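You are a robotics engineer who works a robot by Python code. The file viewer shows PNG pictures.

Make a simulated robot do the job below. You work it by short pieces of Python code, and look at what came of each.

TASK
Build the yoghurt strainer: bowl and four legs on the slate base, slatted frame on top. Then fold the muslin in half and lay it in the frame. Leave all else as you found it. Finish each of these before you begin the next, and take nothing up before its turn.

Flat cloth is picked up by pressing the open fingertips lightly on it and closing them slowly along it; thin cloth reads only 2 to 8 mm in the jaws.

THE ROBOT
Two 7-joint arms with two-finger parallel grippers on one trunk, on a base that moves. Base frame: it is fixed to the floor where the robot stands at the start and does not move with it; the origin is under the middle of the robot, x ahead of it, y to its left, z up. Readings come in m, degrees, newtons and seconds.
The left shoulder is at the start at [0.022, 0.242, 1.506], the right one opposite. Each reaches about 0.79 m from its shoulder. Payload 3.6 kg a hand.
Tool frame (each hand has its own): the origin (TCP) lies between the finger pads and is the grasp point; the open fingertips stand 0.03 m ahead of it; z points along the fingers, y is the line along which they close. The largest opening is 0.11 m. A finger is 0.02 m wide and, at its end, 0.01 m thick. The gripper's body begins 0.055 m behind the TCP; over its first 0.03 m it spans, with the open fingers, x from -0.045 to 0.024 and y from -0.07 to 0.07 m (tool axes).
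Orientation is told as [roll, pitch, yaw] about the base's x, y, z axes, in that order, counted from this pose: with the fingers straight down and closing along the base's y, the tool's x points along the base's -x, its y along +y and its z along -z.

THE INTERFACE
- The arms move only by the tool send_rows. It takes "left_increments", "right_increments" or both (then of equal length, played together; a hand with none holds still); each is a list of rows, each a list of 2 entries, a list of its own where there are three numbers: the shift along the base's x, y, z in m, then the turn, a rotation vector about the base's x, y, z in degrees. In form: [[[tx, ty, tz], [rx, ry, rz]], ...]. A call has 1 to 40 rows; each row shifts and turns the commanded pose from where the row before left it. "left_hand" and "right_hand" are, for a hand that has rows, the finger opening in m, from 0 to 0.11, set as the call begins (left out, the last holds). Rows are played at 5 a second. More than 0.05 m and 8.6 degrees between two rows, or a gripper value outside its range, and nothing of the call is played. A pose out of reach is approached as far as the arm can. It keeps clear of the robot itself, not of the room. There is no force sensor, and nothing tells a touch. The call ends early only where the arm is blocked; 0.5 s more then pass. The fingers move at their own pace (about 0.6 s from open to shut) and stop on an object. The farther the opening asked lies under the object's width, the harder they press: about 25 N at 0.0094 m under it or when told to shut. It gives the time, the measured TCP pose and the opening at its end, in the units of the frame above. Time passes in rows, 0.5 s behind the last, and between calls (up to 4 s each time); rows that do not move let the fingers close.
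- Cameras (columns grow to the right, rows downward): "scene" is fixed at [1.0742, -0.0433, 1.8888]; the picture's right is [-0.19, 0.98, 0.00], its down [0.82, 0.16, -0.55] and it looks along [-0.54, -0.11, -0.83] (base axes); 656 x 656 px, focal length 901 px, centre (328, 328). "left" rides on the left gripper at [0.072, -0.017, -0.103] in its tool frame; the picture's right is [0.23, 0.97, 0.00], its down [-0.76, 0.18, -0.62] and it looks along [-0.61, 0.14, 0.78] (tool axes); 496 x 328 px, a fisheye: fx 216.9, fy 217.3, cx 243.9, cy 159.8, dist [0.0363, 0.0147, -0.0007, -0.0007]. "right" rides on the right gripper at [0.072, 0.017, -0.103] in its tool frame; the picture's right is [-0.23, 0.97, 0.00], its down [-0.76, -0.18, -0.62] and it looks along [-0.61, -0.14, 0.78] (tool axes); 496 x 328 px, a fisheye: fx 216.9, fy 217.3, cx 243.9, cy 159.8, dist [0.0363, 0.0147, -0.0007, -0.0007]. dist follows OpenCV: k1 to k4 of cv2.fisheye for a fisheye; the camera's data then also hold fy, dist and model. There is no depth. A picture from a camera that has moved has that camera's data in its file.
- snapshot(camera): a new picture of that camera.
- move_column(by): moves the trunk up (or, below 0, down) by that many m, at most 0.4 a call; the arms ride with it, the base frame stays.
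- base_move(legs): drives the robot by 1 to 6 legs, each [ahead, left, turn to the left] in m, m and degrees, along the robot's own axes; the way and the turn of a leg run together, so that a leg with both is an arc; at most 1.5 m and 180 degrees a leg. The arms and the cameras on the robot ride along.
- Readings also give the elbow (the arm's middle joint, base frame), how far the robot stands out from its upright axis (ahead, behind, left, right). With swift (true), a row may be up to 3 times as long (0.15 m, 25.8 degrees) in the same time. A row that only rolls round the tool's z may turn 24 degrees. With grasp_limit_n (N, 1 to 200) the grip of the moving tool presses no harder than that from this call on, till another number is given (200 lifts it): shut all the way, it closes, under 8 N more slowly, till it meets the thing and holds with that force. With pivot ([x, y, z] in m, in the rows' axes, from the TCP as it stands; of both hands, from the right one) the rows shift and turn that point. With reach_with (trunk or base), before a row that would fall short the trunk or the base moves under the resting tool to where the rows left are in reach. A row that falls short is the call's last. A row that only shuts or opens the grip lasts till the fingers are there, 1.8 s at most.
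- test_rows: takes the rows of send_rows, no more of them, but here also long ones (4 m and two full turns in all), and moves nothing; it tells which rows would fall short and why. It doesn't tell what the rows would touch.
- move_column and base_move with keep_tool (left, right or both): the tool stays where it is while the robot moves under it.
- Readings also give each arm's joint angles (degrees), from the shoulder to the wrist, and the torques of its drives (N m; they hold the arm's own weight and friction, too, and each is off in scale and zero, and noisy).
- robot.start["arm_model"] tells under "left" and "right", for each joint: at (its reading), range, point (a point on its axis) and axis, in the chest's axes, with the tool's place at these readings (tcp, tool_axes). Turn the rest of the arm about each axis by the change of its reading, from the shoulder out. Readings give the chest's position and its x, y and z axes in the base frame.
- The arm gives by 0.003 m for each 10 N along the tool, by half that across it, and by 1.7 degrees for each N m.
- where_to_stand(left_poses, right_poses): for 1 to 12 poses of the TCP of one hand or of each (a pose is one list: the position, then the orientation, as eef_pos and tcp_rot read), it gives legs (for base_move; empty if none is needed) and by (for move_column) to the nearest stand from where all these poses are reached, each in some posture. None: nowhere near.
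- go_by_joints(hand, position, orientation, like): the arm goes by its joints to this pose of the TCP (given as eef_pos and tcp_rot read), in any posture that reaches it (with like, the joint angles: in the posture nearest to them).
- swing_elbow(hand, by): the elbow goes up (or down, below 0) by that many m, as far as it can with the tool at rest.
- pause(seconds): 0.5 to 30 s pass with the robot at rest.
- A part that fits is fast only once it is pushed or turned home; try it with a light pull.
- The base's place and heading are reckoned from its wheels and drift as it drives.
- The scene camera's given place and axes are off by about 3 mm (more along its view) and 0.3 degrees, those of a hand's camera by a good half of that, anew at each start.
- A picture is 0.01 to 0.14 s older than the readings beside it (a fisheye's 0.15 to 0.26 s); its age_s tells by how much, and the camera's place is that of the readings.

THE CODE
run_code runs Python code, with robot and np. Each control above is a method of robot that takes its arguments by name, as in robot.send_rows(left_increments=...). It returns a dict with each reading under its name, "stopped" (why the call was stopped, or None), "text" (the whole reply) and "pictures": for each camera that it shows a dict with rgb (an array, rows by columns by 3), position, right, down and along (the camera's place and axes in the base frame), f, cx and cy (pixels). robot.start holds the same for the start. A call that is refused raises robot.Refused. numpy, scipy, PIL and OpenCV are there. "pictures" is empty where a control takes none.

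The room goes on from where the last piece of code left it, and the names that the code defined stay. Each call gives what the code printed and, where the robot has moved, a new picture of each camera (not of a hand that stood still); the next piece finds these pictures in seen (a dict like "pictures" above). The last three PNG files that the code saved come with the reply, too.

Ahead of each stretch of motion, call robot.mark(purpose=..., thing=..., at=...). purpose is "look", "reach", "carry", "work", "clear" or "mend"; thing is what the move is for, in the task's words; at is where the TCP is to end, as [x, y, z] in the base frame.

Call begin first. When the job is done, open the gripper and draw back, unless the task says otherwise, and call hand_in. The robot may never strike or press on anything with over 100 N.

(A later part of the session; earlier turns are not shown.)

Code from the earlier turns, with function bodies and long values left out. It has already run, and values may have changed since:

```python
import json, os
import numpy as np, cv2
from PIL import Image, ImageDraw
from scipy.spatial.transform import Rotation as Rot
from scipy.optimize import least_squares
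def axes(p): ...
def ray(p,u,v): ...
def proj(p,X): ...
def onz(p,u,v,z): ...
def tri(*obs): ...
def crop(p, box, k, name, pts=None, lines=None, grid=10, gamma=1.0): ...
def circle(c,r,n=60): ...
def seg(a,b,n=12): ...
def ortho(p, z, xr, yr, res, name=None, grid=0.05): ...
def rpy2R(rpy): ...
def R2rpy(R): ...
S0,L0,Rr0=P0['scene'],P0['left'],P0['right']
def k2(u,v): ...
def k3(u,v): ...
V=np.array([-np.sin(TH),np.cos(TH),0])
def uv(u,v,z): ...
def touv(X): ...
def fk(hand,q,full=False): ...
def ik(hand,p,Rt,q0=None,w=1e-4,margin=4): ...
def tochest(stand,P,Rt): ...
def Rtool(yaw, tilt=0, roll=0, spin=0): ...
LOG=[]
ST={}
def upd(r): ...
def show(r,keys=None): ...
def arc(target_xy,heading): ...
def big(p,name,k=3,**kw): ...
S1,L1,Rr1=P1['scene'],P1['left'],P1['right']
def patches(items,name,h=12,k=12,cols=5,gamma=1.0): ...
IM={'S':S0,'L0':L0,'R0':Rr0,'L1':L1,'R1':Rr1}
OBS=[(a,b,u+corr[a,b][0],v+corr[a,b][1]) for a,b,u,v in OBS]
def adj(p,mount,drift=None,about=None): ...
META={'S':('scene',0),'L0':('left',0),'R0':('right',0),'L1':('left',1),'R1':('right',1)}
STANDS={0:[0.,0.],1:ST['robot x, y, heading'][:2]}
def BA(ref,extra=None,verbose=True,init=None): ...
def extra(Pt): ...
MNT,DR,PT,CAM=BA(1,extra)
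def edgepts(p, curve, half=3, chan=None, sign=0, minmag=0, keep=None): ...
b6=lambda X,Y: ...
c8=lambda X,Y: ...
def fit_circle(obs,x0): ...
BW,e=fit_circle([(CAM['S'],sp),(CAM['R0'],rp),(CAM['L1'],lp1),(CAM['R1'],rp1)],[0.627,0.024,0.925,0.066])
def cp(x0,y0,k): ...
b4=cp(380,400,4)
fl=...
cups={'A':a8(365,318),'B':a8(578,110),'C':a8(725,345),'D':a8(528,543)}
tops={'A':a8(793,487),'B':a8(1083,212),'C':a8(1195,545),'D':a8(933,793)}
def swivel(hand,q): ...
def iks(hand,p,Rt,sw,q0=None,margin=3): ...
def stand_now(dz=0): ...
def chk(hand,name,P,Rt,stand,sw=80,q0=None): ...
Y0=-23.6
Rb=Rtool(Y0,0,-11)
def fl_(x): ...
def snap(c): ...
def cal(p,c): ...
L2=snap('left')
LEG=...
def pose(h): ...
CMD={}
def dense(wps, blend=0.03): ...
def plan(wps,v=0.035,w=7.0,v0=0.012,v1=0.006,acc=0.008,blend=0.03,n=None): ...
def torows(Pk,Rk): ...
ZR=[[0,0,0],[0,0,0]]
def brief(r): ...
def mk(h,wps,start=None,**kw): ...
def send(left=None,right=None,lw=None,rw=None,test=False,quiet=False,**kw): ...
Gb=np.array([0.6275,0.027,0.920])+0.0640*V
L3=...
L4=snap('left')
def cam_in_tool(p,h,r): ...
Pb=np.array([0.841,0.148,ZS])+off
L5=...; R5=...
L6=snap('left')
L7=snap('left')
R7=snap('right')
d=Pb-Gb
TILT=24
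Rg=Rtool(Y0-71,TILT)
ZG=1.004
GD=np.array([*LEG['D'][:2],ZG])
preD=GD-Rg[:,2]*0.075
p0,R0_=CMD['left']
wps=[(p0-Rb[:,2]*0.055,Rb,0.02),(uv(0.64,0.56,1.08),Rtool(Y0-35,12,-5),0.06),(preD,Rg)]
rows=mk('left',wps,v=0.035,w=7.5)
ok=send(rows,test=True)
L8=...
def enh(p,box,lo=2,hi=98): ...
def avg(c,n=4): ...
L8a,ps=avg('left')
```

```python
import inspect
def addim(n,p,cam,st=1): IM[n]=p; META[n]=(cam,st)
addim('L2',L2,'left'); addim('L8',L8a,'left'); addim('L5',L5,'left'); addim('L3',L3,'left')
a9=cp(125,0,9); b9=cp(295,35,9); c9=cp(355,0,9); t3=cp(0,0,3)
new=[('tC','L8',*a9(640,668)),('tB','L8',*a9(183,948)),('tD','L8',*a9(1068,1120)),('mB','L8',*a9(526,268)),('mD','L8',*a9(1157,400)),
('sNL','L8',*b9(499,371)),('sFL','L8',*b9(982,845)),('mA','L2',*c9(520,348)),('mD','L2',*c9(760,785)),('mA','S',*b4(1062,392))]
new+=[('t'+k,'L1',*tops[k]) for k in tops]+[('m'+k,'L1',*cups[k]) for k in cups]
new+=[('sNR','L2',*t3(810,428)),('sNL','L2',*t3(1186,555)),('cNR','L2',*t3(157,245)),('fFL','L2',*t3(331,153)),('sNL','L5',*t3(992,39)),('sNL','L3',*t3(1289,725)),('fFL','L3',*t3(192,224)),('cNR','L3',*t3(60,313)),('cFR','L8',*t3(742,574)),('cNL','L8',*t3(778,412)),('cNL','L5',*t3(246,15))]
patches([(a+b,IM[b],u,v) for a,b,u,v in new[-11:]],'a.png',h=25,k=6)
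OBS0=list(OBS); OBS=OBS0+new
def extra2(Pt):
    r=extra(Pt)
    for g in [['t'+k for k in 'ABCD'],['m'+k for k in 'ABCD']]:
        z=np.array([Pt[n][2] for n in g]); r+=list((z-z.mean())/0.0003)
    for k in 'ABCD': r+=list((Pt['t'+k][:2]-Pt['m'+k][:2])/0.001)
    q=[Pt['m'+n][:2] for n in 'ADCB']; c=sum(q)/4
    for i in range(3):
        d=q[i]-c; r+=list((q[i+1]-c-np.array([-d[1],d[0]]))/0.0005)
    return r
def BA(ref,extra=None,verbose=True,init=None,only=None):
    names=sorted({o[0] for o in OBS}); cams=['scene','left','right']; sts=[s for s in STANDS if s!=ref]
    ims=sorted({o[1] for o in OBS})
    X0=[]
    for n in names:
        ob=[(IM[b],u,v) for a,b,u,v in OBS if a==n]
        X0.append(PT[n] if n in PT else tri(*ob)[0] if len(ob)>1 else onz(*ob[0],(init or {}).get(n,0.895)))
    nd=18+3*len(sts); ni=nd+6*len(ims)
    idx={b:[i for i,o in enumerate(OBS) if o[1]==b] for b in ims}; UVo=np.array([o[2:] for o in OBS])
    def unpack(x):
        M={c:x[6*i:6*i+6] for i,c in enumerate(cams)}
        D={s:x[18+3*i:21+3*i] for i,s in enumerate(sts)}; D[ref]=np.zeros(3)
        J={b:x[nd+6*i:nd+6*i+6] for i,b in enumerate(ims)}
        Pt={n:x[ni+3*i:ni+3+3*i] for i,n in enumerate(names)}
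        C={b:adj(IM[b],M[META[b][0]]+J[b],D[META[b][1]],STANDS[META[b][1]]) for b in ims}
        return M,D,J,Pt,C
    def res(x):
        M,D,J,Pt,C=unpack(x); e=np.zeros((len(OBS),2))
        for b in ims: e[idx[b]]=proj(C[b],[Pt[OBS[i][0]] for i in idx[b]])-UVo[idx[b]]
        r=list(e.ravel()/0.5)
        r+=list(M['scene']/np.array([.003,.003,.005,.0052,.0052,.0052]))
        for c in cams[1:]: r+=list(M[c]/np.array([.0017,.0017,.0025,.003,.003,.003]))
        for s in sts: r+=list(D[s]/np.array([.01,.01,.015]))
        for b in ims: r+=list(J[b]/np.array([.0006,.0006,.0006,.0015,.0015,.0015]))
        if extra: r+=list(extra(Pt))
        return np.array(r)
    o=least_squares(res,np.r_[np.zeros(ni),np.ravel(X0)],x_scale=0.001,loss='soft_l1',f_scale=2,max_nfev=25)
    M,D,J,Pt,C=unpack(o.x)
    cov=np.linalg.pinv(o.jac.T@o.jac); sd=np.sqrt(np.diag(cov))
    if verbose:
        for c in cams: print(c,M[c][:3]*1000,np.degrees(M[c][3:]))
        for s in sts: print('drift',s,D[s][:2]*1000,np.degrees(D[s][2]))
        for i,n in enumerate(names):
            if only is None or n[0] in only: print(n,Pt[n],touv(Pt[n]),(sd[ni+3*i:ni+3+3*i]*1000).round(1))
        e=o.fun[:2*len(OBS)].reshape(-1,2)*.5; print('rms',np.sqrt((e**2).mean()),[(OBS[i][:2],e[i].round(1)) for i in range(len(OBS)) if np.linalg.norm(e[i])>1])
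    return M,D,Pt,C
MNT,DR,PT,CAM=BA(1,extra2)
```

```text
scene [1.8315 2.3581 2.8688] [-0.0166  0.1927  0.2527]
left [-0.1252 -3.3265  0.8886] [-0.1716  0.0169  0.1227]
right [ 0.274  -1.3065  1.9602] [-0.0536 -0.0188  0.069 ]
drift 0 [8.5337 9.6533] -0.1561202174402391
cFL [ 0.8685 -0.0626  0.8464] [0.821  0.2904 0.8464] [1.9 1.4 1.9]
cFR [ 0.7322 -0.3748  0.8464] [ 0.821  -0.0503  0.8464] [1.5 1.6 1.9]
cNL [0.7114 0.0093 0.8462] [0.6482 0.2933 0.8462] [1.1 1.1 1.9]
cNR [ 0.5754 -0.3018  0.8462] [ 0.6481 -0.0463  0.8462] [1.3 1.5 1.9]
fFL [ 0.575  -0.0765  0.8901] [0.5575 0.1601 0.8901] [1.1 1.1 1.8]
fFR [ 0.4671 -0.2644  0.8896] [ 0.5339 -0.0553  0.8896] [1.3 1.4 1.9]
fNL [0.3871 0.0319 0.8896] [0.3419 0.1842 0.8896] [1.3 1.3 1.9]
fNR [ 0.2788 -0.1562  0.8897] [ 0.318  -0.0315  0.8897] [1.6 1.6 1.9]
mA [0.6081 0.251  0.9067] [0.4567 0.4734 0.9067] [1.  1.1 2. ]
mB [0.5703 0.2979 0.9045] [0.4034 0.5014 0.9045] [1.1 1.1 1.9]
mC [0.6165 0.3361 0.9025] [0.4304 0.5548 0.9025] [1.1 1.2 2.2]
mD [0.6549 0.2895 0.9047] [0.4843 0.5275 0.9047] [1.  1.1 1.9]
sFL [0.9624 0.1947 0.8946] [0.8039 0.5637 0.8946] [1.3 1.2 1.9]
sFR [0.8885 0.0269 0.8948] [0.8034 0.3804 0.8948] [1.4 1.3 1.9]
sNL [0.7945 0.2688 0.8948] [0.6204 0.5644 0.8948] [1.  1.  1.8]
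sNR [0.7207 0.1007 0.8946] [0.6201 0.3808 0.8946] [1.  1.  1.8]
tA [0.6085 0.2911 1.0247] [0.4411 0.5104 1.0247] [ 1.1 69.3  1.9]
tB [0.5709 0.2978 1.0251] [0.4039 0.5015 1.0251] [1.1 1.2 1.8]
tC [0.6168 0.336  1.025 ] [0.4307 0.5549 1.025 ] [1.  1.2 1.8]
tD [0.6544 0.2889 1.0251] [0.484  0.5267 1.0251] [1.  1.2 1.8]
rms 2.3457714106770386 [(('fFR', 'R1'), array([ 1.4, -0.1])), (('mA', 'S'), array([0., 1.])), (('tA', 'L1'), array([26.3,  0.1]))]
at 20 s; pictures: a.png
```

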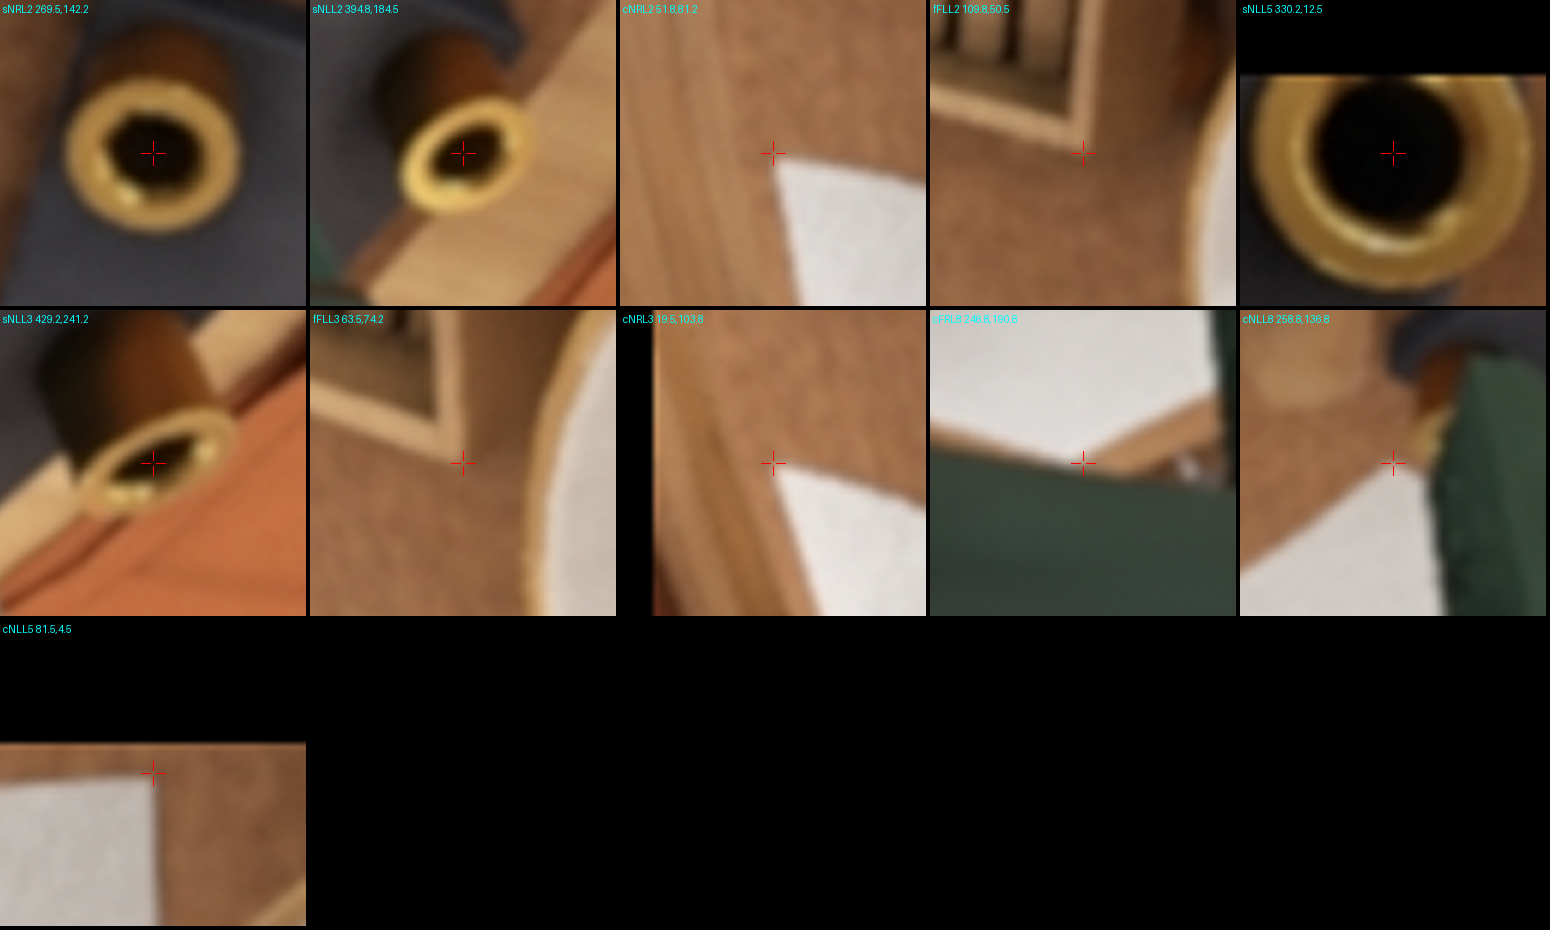

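```python
PT['tA']=PT['mA']+[0,0,0.12]
fix={('sNR','L2'):(0,0.5),('sNL','L2'):(0.6,0.3),('cNR','L2'):(0,0.5),('fFL','L2'):(1,0),('sNL','L5'):(-0.2,-0.4),('sNL','L3'):(0.3,-0.2),('fFL','L3'):(0.2,0),('cNR','L3'):(0.4,0.1),('cFR','L8'):(-0.3,0.8),('cNL','L8'):(0,-0.6),('cNL','L5'):(0.3,0.2)}
OBS=[(a,b,u+fix.get((a,b),(0,0))[0],v+fix.get((a,b),(0,0))[1]) for a,b,u,v in OBS]
MNT,DR,PT,CAM=BA(1,extra2)
def toolcam(h,M=None):
    s=1 if h=='left' else -1
    p=dict(L0 if h=='left' else Rr0); p['position']=np.array([0.0733,-0.017*s,-0.104]); p['right']=np.array([0.2277*s,0.9737,0]); p['along']=np.array([-0.6071,0.1419*s,0.7818]); p['down']=np.cross(p['along'],p['right'])
    return adj(p,np.zeros(6) if M is None else M)
def fingerlines(w):
    out=[]
    for s in(-1,1):
        y=s*w/2; out+=[seg([.01,y,-.04],[.01,y,.03]),seg([.01,y,.03],[-.01,y,.03]),seg([-.01,y,.03],[-.01,y,-.04]),seg([.01,y,.03],[.01,y+s*.01,.03])]
    return out
ims=[]
for img,w in[(L0,0.11),(L7,0.035)]:
    for M in[None,MNT['left']]:
        p=toolcam('left',M); p['rgb']=img['rgb']; ims.append(crop(p,(110,85,370,205),3,'x.png',lines=fingerlines(w),grid=20,gamma=0.7))
o=Image.new('RGB',(1560,720))
for i,im in enumerate(ims): o.paste(im,((i%2)*780,(i//2)*360))
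o.save('a.png'); os.remove('x.png')
```

```text
scene [1.531  1.8405 2.1758] [0.0374 0.1815 0.2146]
left [-1.6069 -0.0091 -1.231 ] [0.0053 0.1005 0.0959]
right [0.2565 0.2168 0.7406] [-0.1216  0.0501  0.1084]
drift 0 [8.8581 9.9441] -0.17379468034419457
cFL [ 0.8684 -0.0628  0.8502] [0.8209 0.2901 0.8502] [1.8 1.4 1.7]
cFR [ 0.7324 -0.3745  0.8502] [ 0.8211 -0.05    0.8502] [1.4 1.6 1.7]
cNL [0.7117 0.0087 0.8499] [0.6487 0.2929 0.8499] [1.  1.1 1.6]
cNR [ 0.576  -0.3018  0.85  ] [ 0.6487 -0.046   0.85  ] [1.2 1.4 1.7]
fFL [ 0.5755 -0.077   0.8937] [0.5582 0.1598 0.8937] [1.  1.1 1.6]
fFR [ 0.4679 -0.2646  0.8933] [ 0.5347 -0.0552  0.8933] [1.3 1.4 1.7]
fNL [0.3878 0.0311 0.8933] [0.3429 0.1838 0.8933] [1.2 1.2 1.7]
fNR [ 0.2798 -0.1567  0.8934] [ 0.3191 -0.0316  0.8934] [1.5 1.5 1.7]
mA [0.608  0.2497 0.9096] [0.4571 0.4723 0.9096] [0.9 1.  1.6]
mB [0.5701 0.2964 0.9094] [0.4037 0.4999 0.9094] [1.  1.  1.6]
mC [0.6162 0.3344 0.9095] [0.4308 0.5531 0.9095] [1.  1.1 1.6]
mD [0.6545 0.2881 0.9095] [0.4844 0.526  0.9095] [0.9 1.  1.6]
sFL [0.9625 0.1942 0.8986] [0.8043 0.5633 0.8986] [1.1 1.1 1.7]
sFR [0.8888 0.0263 0.8987] [0.804  0.3799 0.8987] [1.2 1.2 1.7]
sNL [0.7944 0.268  0.8987] [0.6207 0.5637 0.8987] [0.9 0.9 1.6]
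sNR [0.7208 0.0998 0.8986] [0.6206 0.38   0.8986] [0.9 0.9 1.6]
tA [0.6079 0.2495 1.03  ] [0.4572 0.472  1.03  ] [1.  1.1 1.5]
tB [0.5706 0.2962 1.0301] [0.4043 0.4999 1.0301] [1.  1.1 1.5]
tC [0.6165 0.3344 1.03  ] [0.431  0.5533 1.03  ] [0.9 1.  1.5]
tD [0.6541 0.2873 1.0301] [0.4844 0.5252 1.0301] [0.9 1.  1.5]
rms 0.31239422075553486 [(('fFR', 'R1'), array([ 1.3, -0. ])), (('cNL', 'L8'), array([0.8, 0.9]))]
at 20 s; pictures: a.png
```

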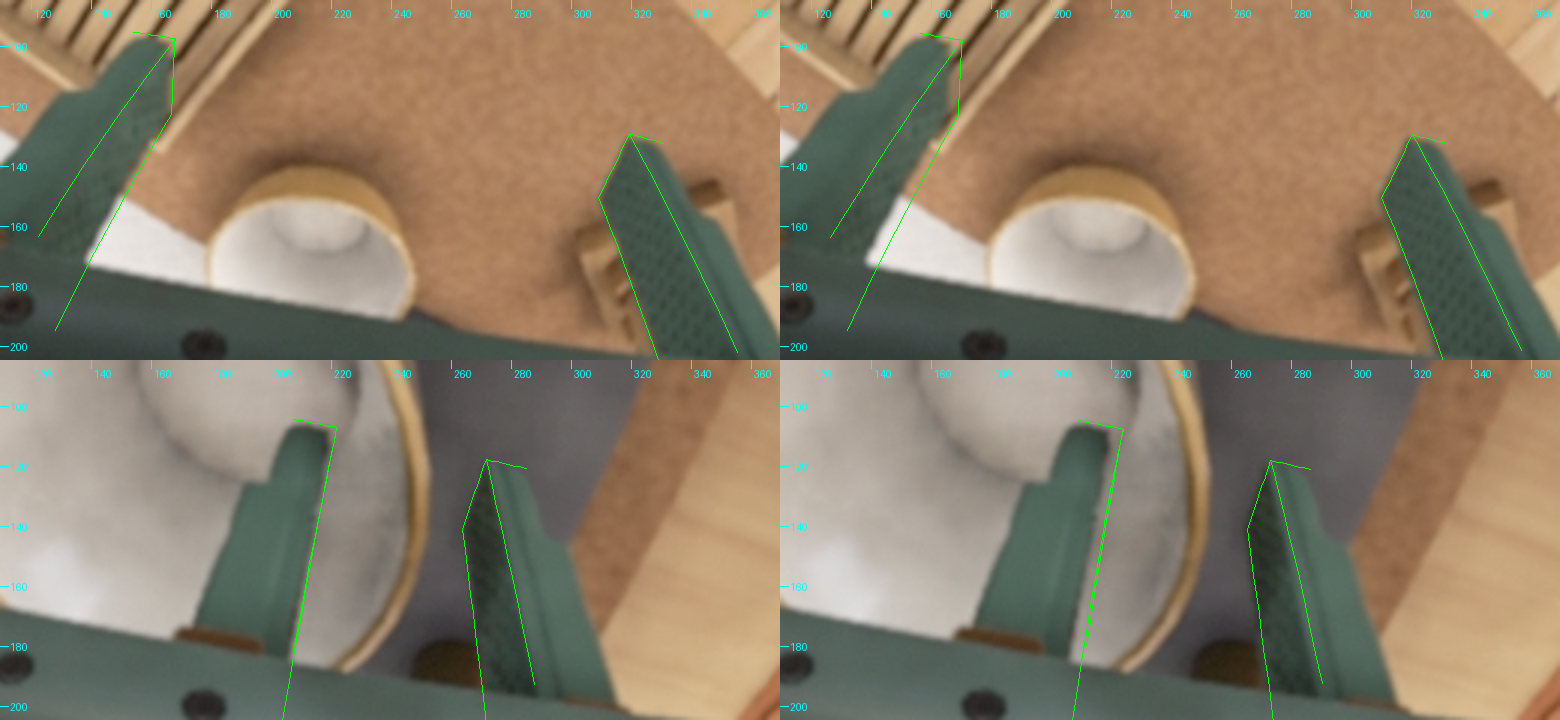

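```python
FING={'left':[(0.1099,-1,1,*t3(500,296)),(0.1099,-1,-1,*t3(497,367)),(0.1099,1,1,*t3(957,391)),(0.1099,1,-1,*t3(928,453)),(0.0353,-1,1,*t3(660,323)),(0.0353,1,1,*t3(812,357)),(0.0353,1,-1,*t3(793,428))],
'right':[(0.1102,-1,1,*t3(499,386)),(0.1102,-1,-1,*t3(528,449)),(0.1102,1,1,*t3(965,285)),(0.1102,1,-1,*t3(968,358))]}
g=lambda p:dict(p,rgb=(255*(p['rgb']/255.)**0.6).astype(np.uint8))
patches([(str(f[:3]),g(L0 if f[0]>.1 else L7),*f[3:]) for f in FING['left']]+[(str(f[:3]),g(Rr1),*f[3:]) for f in FING['right']],'a.png',cols=4)
# nominal camera pose in the tool, averaged over all replies
for h in('left','right'):
    A=[cam_in_tool(r_['pictures'][h],h,r_) for r_ in LOG if h in r_.get('pictures',{})]
    print(h,len(A),np.mean([a_[0] for a_ in A],0),np.std([a_[0] for a_ in A],0),np.mean([a_[1] for a_ in A],0).T)
print([list(r_['pictures']) for r_ in LOG])
```

```text
left 1 [ 0.0734 -0.0171 -0.1032] [0. 0. 0.] [[ 0.2289  0.9735  0.0022]
 [-0.7615  0.1805 -0.6227]
 [-0.6065  0.1407  0.7825]]
right 1 [ 0.0733  0.0156 -0.1036] [0. 0. 0.] [[-0.2271  0.9738 -0.0008]
 [-0.762  -0.1782 -0.6226]
 [-0.6065 -0.1408  0.7825]]
[['scene', 'right', 'left'], [], [], [], [], [], [], [], [], []]
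at 20 s; pictures: a.png
```

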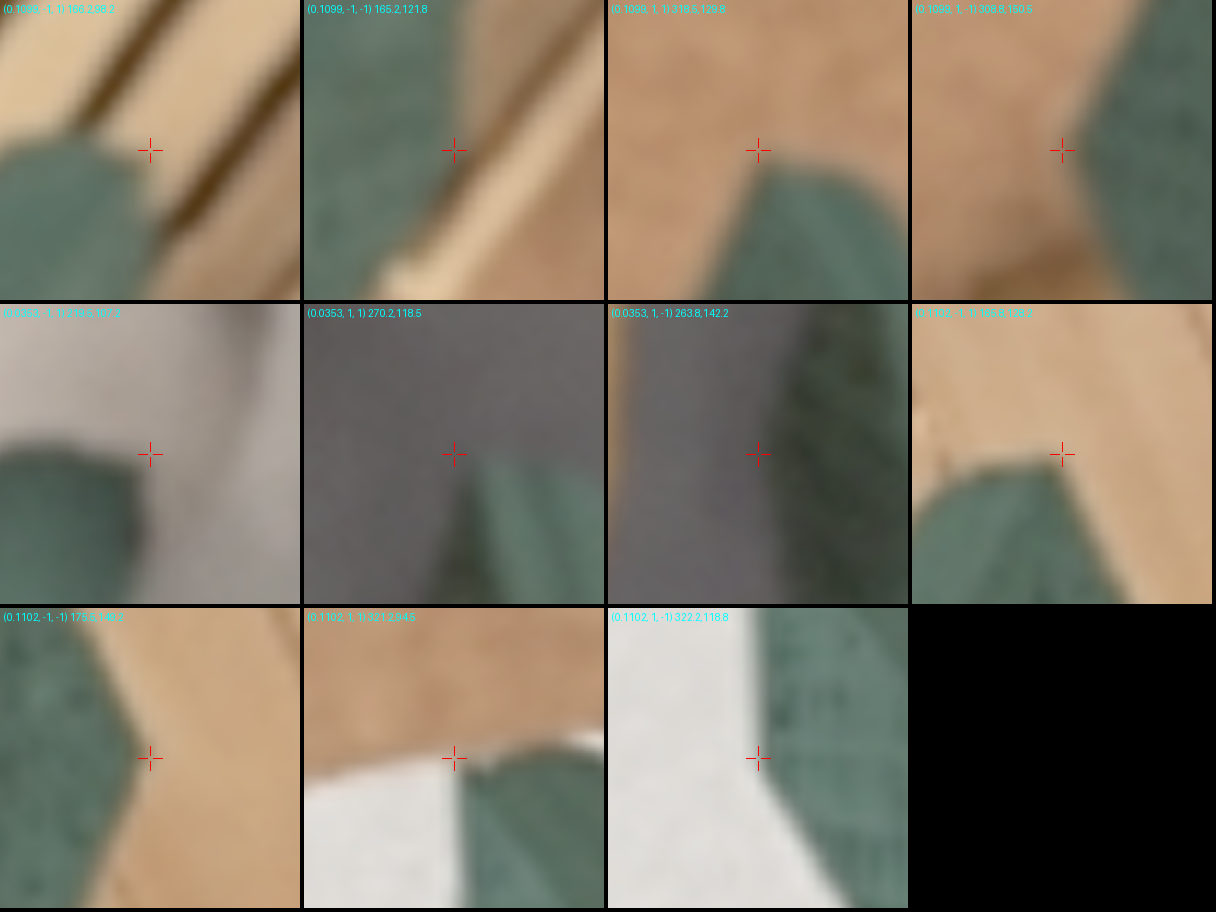

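```python
fx={'left':[(-0.3,0.2),(0.4,0.5),(0.3,0.4),(0.3,-0.2),(-0.4,0.2),(1.0,0.2),(0.3,0)],'right':[(-0.3,0.3),(-0.3,0),(0.5,0.3),(0.2,1.2)]}
FING={h:[(*f[:3],f[3]+d[0],f[4]+d[1]) for f,d in zip(FING[h],fx[h])] for h in FING}
prs={'left':[(L0,0),(L1,1),(L2,3),(L3,4),(L4,5),(L5,6),(L6,7),(L7,8),(L8,9)],'right':[(Rr0,0),(Rr1,1),(R5,6),(R7,8)]}
NOM={}
for h in prs:
    A=[cam_in_tool(p,h,LOG[i]) for p,i in prs[h]]
    NOM[h]=(np.mean([a_[0] for a_ in A],0),Rot.from_matrix([a_[1] for a_ in A]).mean().as_matrix())
    print(h,NOM[h][0],np.std([a_[0] for a_ in A],0),NOM[h][1].T)
NOM['right']=((NOM['left'][0]*[1,-1,1]*2+NOM['right'][0])/3,NOM['right'][1])
def fuse(p,h,r):
    t=np.array(r[h+'_eef_pos']); R=rpy2R(r[h+'_tcp_rot']); q=dict(p)
    q['position']=(p['position']+t+R@NOM[h][0])/2
    q['right'],q['down'],q['along']=Rot.from_matrix([axes(p),R@NOM[h][1]]).mean().as_matrix().T
    return q
for n,i in[('L0',0),('L1',1),('L2',3),('L3',4),('L5',6),('L8',9),('R0',0),('R1',1)]: IM[n]=fuse(IM[n],META[n][0],LOG[i])
def toolcam(h,M=None):
    p=dict(L0 if h=='left' else Rr0); p['position']=NOM[h][0]; p['right'],p['down'],p['along']=NOM[h][1].T
    return adj(p,np.zeros(6) if M is None else M)
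def fingres(M,g):
    r=[]
    for h in FING:
        p=toolcam(h,M[h]); f=np.array(FING[h])
        X=np.stack([f[:,2]*(0.01+g[0]),f[:,1]*(f[:,0]/2+g[2]),np.full(len(f),0.03+g[1])],1)
        r+=list((proj(p,X)-f[:,3:]).ravel()/0.6)
    return r+list(g/np.array([.0007,.0007,.0004]))
def BA(ref,extra=None,verbose=True,init=None,only=None):
    names=sorted({o[0] for o in OBS}); cams=['scene','left','right']; sts=[s for s in STANDS if s!=ref]
    ims=sorted({o[1] for o in OBS})
    X0=[]
    for n in names:
        ob=[(IM[b],u,v) for a,b,u,v in OBS if a==n]
        X0.append(PT[n] if n in PT else tri(*ob)[0] if len(ob)>1 else onz(*ob[0],(init or {}).get(n,0.895)))
    nd=18+3*len(sts); ni=nd+6*len(ims)
    idx={b:[i for i,o in enumerate(OBS) if o[1]==b] for b in ims}; UVo=np.array([o[2:] for o in OBS])
    def unpack(x):
        M={c:x[6*i:6*i+6] for i,c in enumerate(cams)}
        D={s:x[18+3*i:21+3*i] for i,s in enumerate(sts)}; D[ref]=np.zeros(3)
        J={b:x[nd+6*i:nd+6*i+6] for i,b in enumerate(ims)}
        Pt={n:x[ni+3*i:ni+3+3*i] for i,n in enumerate(names)}
        C={b:adj(IM[b],M[META[b][0]]+J[b],D[META[b][1]],STANDS[META[b][1]]) for b in ims}
        return M,D,J,Pt,C
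    def res(x):
        M,D,J,Pt,C=unpack(x); e=np.zeros((len(OBS),2))
        for b in ims: e[idx[b]]=proj(C[b],[Pt[OBS[i][0]] for i in idx[b]])-UVo[idx[b]]
        r=list(e.ravel()/0.5)
        r+=list(M['scene']/np.array([.003,.003,.005,.0052,.0052,.0052]))
        for c in cams[1:]: r+=list(M[c]/np.array([.0017,.0017,.0025,.003,.003,.003]))
        for s in sts: r+=list(D[s]/np.array([.01,.01,.015]))
        for b in ims: r+=list(J[b]/np.array([.0005,.0005,.0005,.0013,.0013,.0013]))
        if extra: r+=list(extra(Pt))
        r+=fingres(M,x[-3:])
        return np.array(r)
    o=least_squares(res,np.r_[np.zeros(ni),np.ravel(X0),0,0,0],x_scale=0.001,loss='soft_l1',f_scale=2,max_nfev=25)
    M,D,J,Pt,C=unpack(o.x)
    cov=np.linalg.pinv(o.jac.T@o.jac); sd=np.sqrt(np.diag(cov))
    if verbose:
        for c in cams: print(c,M[c][:3]*1000,np.degrees(M[c][3:]))
        print('finger',o.x[-3:]*1000,np.round(fingres(M,o.x[-3:]),1))
        for s in sts: print('drift',s,D[s][:2]*1000,np.degrees(D[s][2]))
        for i,n in enumerate(names):
            if only is None or n[0] in only: print(n,Pt[n],touv(Pt[n]),(sd[ni+3*i:ni+3+3*i]*1000).round(1))
        print('J',{b:(J[b][:3]*1000).round(1) for b in ims})
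        e=o.fun[:2*len(OBS)].reshape(-1,2)*.5; print('rms',np.sqrt((e**2).mean()),[(OBS[i][:2],e[i].round(1)) for i in range(len(OBS)) if np.linalg.norm(e[i])>1])
    return M,D,Pt,C
MNT,DR,PT,CAM=BA(1,extra2)
```

```text
left [ 0.0729 -0.0167 -0.1045] [0.001  0.0007 0.0006] [[ 0.227   0.9739  0.001 ]
 [-0.7616  0.1782 -0.6231]
 [-0.607   0.1407  0.7821]]
right [ 0.073   0.0156 -0.1033] [0.0003 0.     0.0005] [[-0.2277  0.9737  0.0009]
 [-0.7614 -0.1775 -0.6235]
 [-0.607  -0.1426  0.7818]]
scene [2.2153 2.659  2.8139] [0.0034 0.2141 0.2101]
left [ 0.2556 -0.5286 -0.2092] [0.0099 0.1172 0.0614]
right [1.0173 0.4968 2.5774] [-0.038   0.1386  0.0913]
finger [-0.3518 -0.3939  0.6153] [ 0.6 -0.2 -0.6  0.3  0.5 -0.3  0.1  0.4  1.   0.6  0.7 -0.1 -0.3 -1.8
 -0.3 -0.3  0.6 -0.  -0.5  0.7  0.2  0.2 -0.5 -0.6  1.5]
drift 0 [9.0784 9.093 ] -0.11964909761630697
cFL [ 0.8694 -0.0613  0.849 ] [0.8212 0.2919 0.849 ] [1.6 1.2 1.3]
cFR [ 0.7337 -0.3732  0.849 ] [ 0.8218 -0.0482  0.849 ] [1.1 1.1 1.2]
cNL [0.7125 0.01   0.8487] [0.6489 0.2944 0.8487] [0.7 0.7 1.1]
cNR [ 0.5773 -0.3007  0.8488] [ 0.6494 -0.0444  0.8488] [0.8 0.9 1.2]
fFL [ 0.5767 -0.0757  0.8923] [0.5588 0.1615 0.8923] [0.6 0.7 1.1]
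fFR [ 0.4692 -0.2637  0.8919] [ 0.5355 -0.0538  0.8919] [0.8 0.9 1.2]
fNL [0.3886 0.0323 0.8918] [0.3432 0.1852 0.8918] [0.8 0.9 1.2]
fNR [ 0.2808 -0.1559  0.8919] [ 0.3197 -0.0304  0.8919] [1.  1.1 1.2]
mA [0.6091 0.2506 0.9088] [0.4578 0.4735 0.9088] [0.6 0.7 1. ]
mB [0.5714 0.2971 0.9086] [0.4047 0.501  0.9086] [0.7 0.8 1. ]
mC [0.6173 0.3349 0.9086] [0.4316 0.554  0.9086] [0.7 0.8 1. ]
mD [0.6555 0.2887 0.9087] [0.4851 0.527  0.9087] [0.6 0.7 1. ]
sFL [0.9628 0.1954 0.8976] [0.804  0.5646 0.8976] [0.9 0.9 1.1]
sFR [0.8894 0.0278 0.8977] [0.8038 0.3815 0.8977] [1.  1.  1.2]
sNL [0.795  0.2691 0.8977] [0.6208 0.5649 0.8977] [0.6 0.6 1.1]
sNR [0.7217 0.1011 0.8975] [0.6209 0.3815 0.8975] [0.6 0.6 1.1]
tA [0.609  0.2504 1.0289] [0.4579 0.4732 1.0289] [0.7 0.8 0.9]
tB [0.5719 0.2968 1.029 ] [0.4053 0.5009 1.029 ] [0.7 0.8 0.9]
tC [0.6177 0.3349 1.0288] [0.4319 0.5541 1.0288] [0.6 0.8 0.9]
tD [0.6552 0.288  1.0289] [0.4851 0.5262 1.0289] [0.6 0.8 0.9]
J {'L0': array([-0.1,  0.1,  0.1]), 'L1': array([ 0.1,  0.6, -0. ]), 'L2': array([-0.2, -0.1, -0.4]), 'L3': array([-0.1,  0.3,  0.5]), 'L5': array([-0.2, -0.1,  0.2]), 'L8': array([-0.7, -0.4, -0.3]), 'R0': array([-0. , -0.1, -0.2]), 'R1': array([ 0.1, -0.2,  0.1]), 'S': array([0.1, 0.1, 0. ])}
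rms 0.3331321090736399 [(('fFR', 'R1'), array([ 1.4, -0.1])), (('mA', 'S'), array([-0.3,  1.2])), (('cNL', 'L8'), array([0.7, 0.8]))]
at 20 s; pictures: none, as the robot has not moved
```

```python
for k in 'ABCD': LEG[k]=(PT['m'+k]+PT['t'+k])/2
ZG=1.003
GD=np.array([*LEG['D'][:2],ZG])
rows=mk('left',[(GD,Rg)],v=0.025); print(len(rows))
robot.mark(purpose='reach',thing='first leg',at=fl_(GD))
r=send(rows)
def look(h,n=3):
    p,ps=avg(h,n)
    return cal(fuse(p,h,ST),h) if h!='scene' else adj(p,MNT['scene'],DR[0],STANDS[0])
def cyl(p,a,b,r):
    a=np.array(a); b=np.array(b); ax=(b-a)/np.linalg.norm(b-a); w=p['position']-a; w-=ax*(w@ax); d=np.linalg.norm(w); w/=d; s=np.cross(ax,w)
    c=r/d; return [seg(a+r*(c*w+k*np.sqrt(1-c*c)*s),b+r*(c*w+k*np.sqrt(1-c*c)*s),20) for k in(-1,1)]
p=look('left'); L9=p
crop(p,(150,0,350,200),6,'a.png',lines=cyl(p,PT['mD'],PT['tD'],0.009)+[circle(PT['mD'],0.011),circle(PT['tD'],0.007)])
```

```text
5
t 21.4 stopped: None
  ! left joints allow a turn about the tool's z of: [170.0, -170.0]
left uvz [0.4846 0.5253 1.0021] rot [-0.1, -24.0, -94.6] w 0.0353 dev mm [-0.4 -1.3 -0.9] deg [ 0.   0.1 -0. ] 
    q [46.5, 72.9, -62.9, 129.6, 95.4, -71.5, 2.0] tq [9.32, 5.29, 5.5, 0.62, -0.11, 0.56, -0.11] elbow [0.28 0.82 1.22] sw 87
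right uvz [ 0.5501 -0.0985  1.1079] rot [0.1, 0.0, -24.4] w 0.1104  
    q [68.6, 68.9, -58.6, 107.4, 127.1, -124.2, 78.8] tq [10.24, 5.13, 6.7, 1.17, -0.06, 0.17, 0.01] elbow [ 0.3  -0.24  1.25] sw 77
at 21 s; pictures: scene, left, a.png
```

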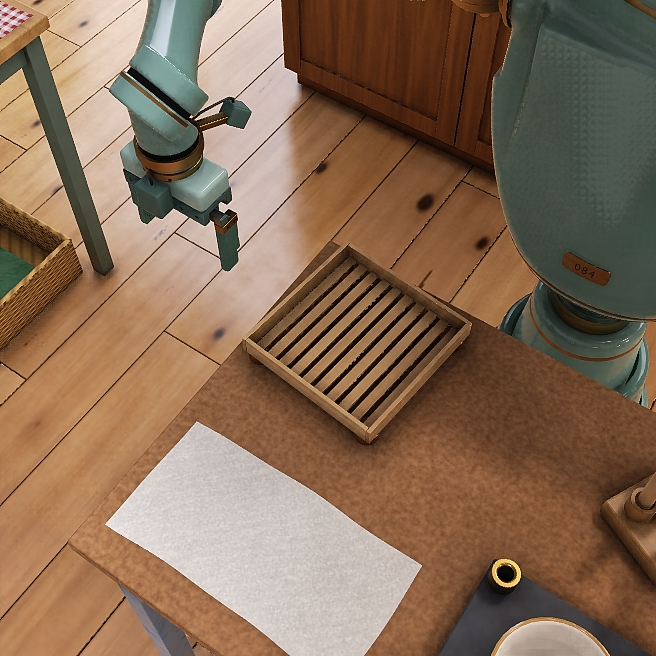

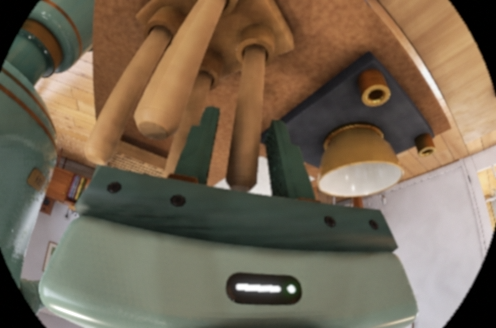

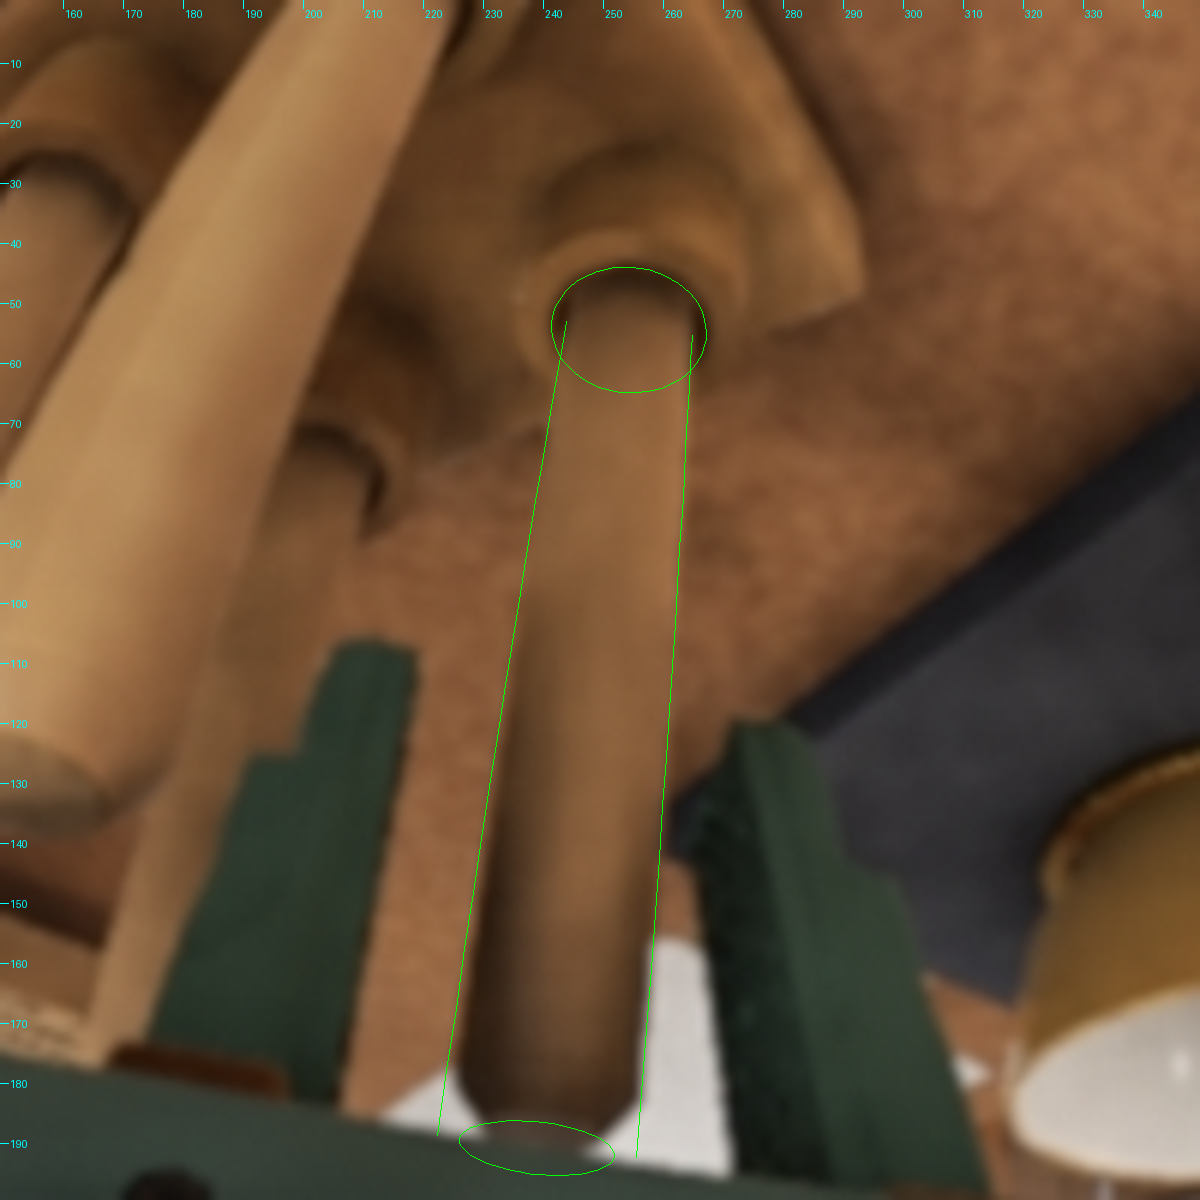

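```python
r=send([ZR],lw=0.0)
L10=look('left'); G0=pose('left'); G0c=CMD['left']
if 0.012<ST['left_width']<0.022:
    Rs=Rtool(Y0-13,TILT); s=PT['sFR']
    wps=[(GD+[0,0,0.055],Rg,0.0),(GD+[0,0,0.105],Rg,0.04),(np.array([*s[:2],ZG+0.11]),Rs,0.035),(np.array([*s[:2],1.062]),Rs)]
    rows=mk('left',wps,v=0.035,v0=0.008); print(len(rows))
    if send(rows,test=True):
        robot.mark(purpose='carry',thing='first leg',at=fl_([*s[:2],0.99]))
        r=send(rows)
        L11=look('left'); R11=look('right'); t,R=pose('left')
        crop(L11,(190,0,330,200),6,'a.png',lines=[circle(s,0.017)]+cyl(L11,t+[0,0,0.026],t-[0,0,0.12],0.0085))
        crop(R11,(420,90,496,230),8,'b.png',lines=[circle(s,0.017)]+cyl(R11,t+[0,0,0.026],t-[0,0,0.12],0.0085))
```

```text
t 22.1 stopped: None
  ! left joints allow a turn about the tool's z of: [170.0, -170.0]
left uvz [0.4851 0.5273 1.0027] rot [-0.1, -24.0, -94.6] w 0.0172 dev mm [-0.   0.7 -0.3] deg [ 0.   0.1 -0. ] 
    q [46.5, 73.1, -62.9, 129.7, 95.3, -71.5, 2.1] tq [9.94, 4.49, 5.15, 0.2, 0.05, 0.36, -0.11] elbow [0.28 0.82 1.22] sw 87
right uvz [ 0.5499 -0.0985  1.1079] rot [0.1, 0.0, -24.4] w 0.1104  
    q [68.6, 68.9, -58.6, 107.4, 127.1, -124.2, 78.8] tq [10.12, 4.99, 6.59, 1.17, -0.07, 0.17, 0.02] elbow [ 0.3  -0.24  1.25] sw 77
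18
every row is in reach
t 26.0 stopped: None
  ! left joints allow a turn about the tool's z of: [220.0, -120.0]
left uvz [0.8034 0.3819 1.0635] rot [-0.1, -23.7, -36.7] w 0.0172 dev mm [-0.4  0.3  1.5] deg [ 0.1  0.3 -0.1] 
    q [78.9, 11.1, -69.2, 52.6, 82.6, -87.2, 52.3] tq [20.7, -2.31, 4.49, 0.98, -0.32, 0.34, -0.07] elbow [0.49 0.56 1.22] sw 69
right uvz [ 0.5503 -0.0986  1.1078] rot [0.1, 0.1, -24.4] w 0.1104  
    q [68.6, 68.9, -58.6, 107.4, 127.1, -124.2, 78.8] tq [10.25, 5.36, 6.62, 1.09, -0.07, 0.17, 0.02] elbow [ 0.3  -0.24  1.25] sw 77
at 26 s; pictures: scene, left, a.png, b.png
```

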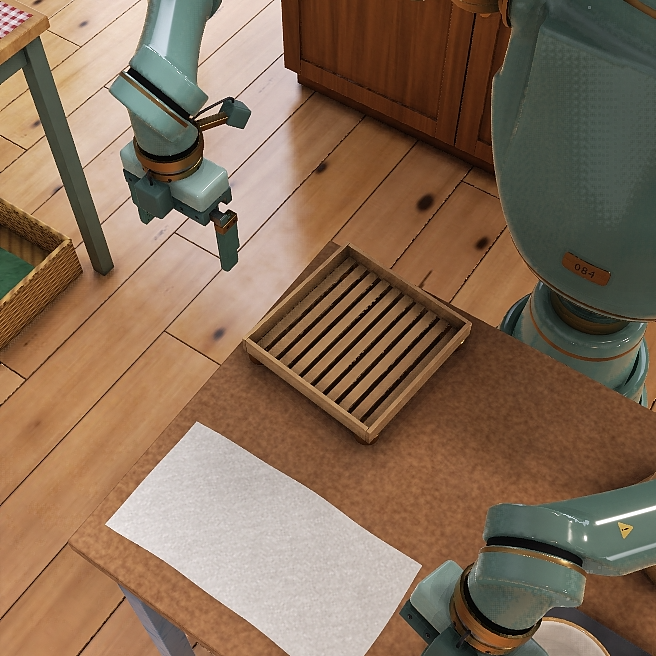

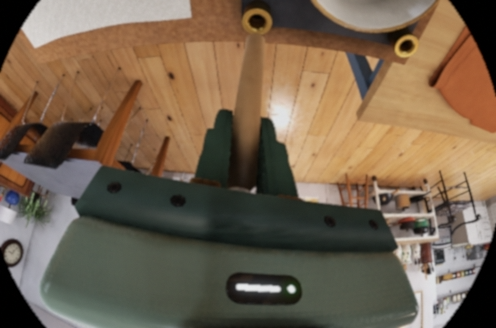

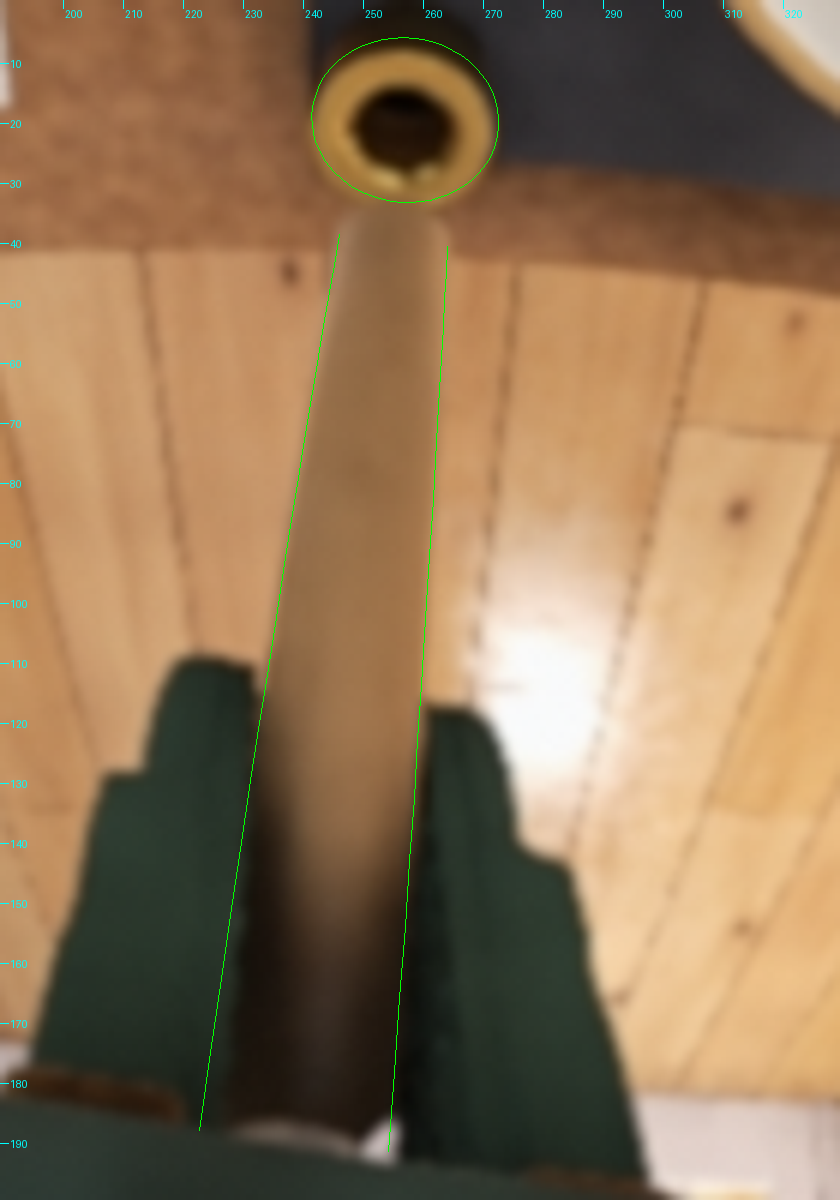

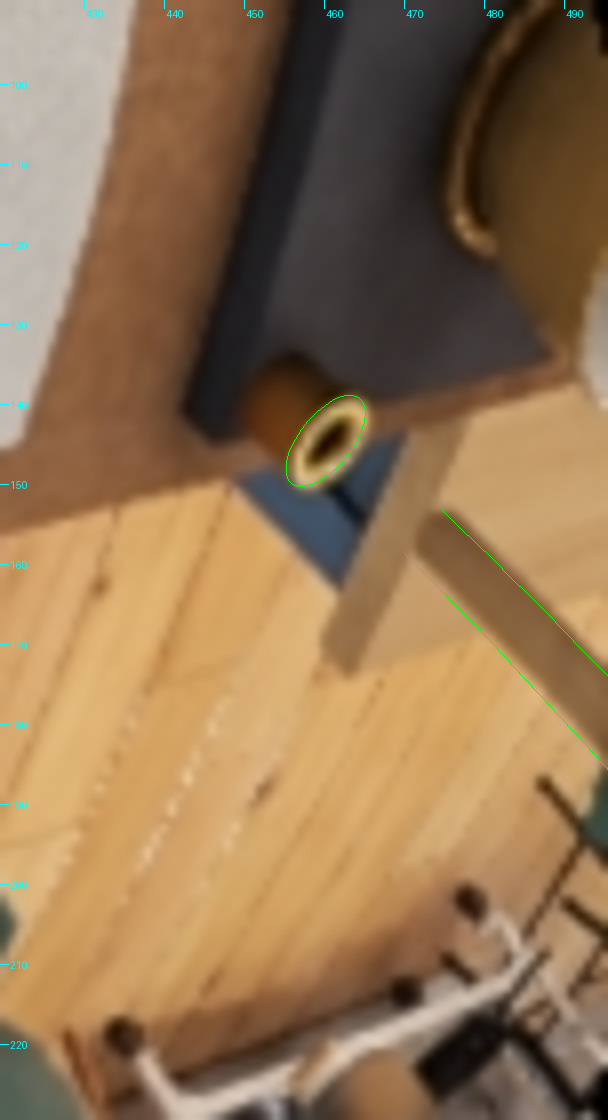

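```python
def legmodel(p,tip,top,r=0.0087):
    tip=np.array(tip); top=np.array(top); ax=(top-tip)/np.linalg.norm(top-tip)
    return cyl(p,tip+ax*0.005,top,r)+[circle(tip,0.0062),circle(tip+ax*0.005,r)]
t,R=pose('left')
crop(enh(L11,(235,25,275,70),1,99),(228,0,285,70),18,'a.png',grid=5)
crop(enh(R11,(465,145,496,185),1,99),(445,130,496,195),18,'b.png',grid=5)
def sockfit(p,s,z=None):
    z=s[2] if z is None else z; c=np.array([*s[:2],z]); r=0.0167
    for it in range(3):
        pts=edgepts(p,circle(c,r,60),half=2.5,chan=[.5,.5,-.6],minmag=6)
        X=np.array([onz(p,*q,z) for q in pts])
        o=least_squares(lambda x:(np.linalg.norm(X[:,:2]-x[:2],axis=1)-x[2])*1000,[*c[:2],r],loss='cauchy',f_scale=.3,x_scale=.001)
        c[:2]=o.x[:2]; r=o.x[2]
    return c,r,len(pts),np.median(np.abs(o.fun))
for k in('sFR','sFL'):
    c,r_,n,e=sockfit(L11,PT[k]); print(k,touv(c),touv(c-PT[k])*1000,r_,n,e,proj(L11,c))
c,r_,n,e=sockfit(R11,PT['sFR']); print(touv(c),touv(c-PT['sFR'])*1000,r_,n,e,proj(R11,c))
for dz in(.118,.122,.126): print(dz,proj(L11,t-[0,0,dz]),proj(R11,t-[0,0,dz]))
```

```text
sFR [0.8059 0.3811 0.8977] [ 2.1106 -0.427   0.    ] 0.016493393643061297 54 0.10079739490761498 [[256.5902  21.6446]]
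sFL [0.8062 0.5648 0.8976] [2.1337 0.2341 0.    ] 0.016388089628318503 48 0.1463751560919161 [[406.258   46.1264]]
[0.8061 0.3856 0.8977] [2.2865 4.0459 0.    ] 0.01665802328086455 60 0.5138108588695067 [[461.0257 145.1642]]
0.118 [[254.898   41.2495]] [[473.0489 156.6147]]
0.122 [[255.1358  39.138 ]] [[471.9618 155.5494]]
0.126 [[255.3666  37.0893]] [[470.8799 154.4944]]
at 26 s; pictures: a.png, b.png
```

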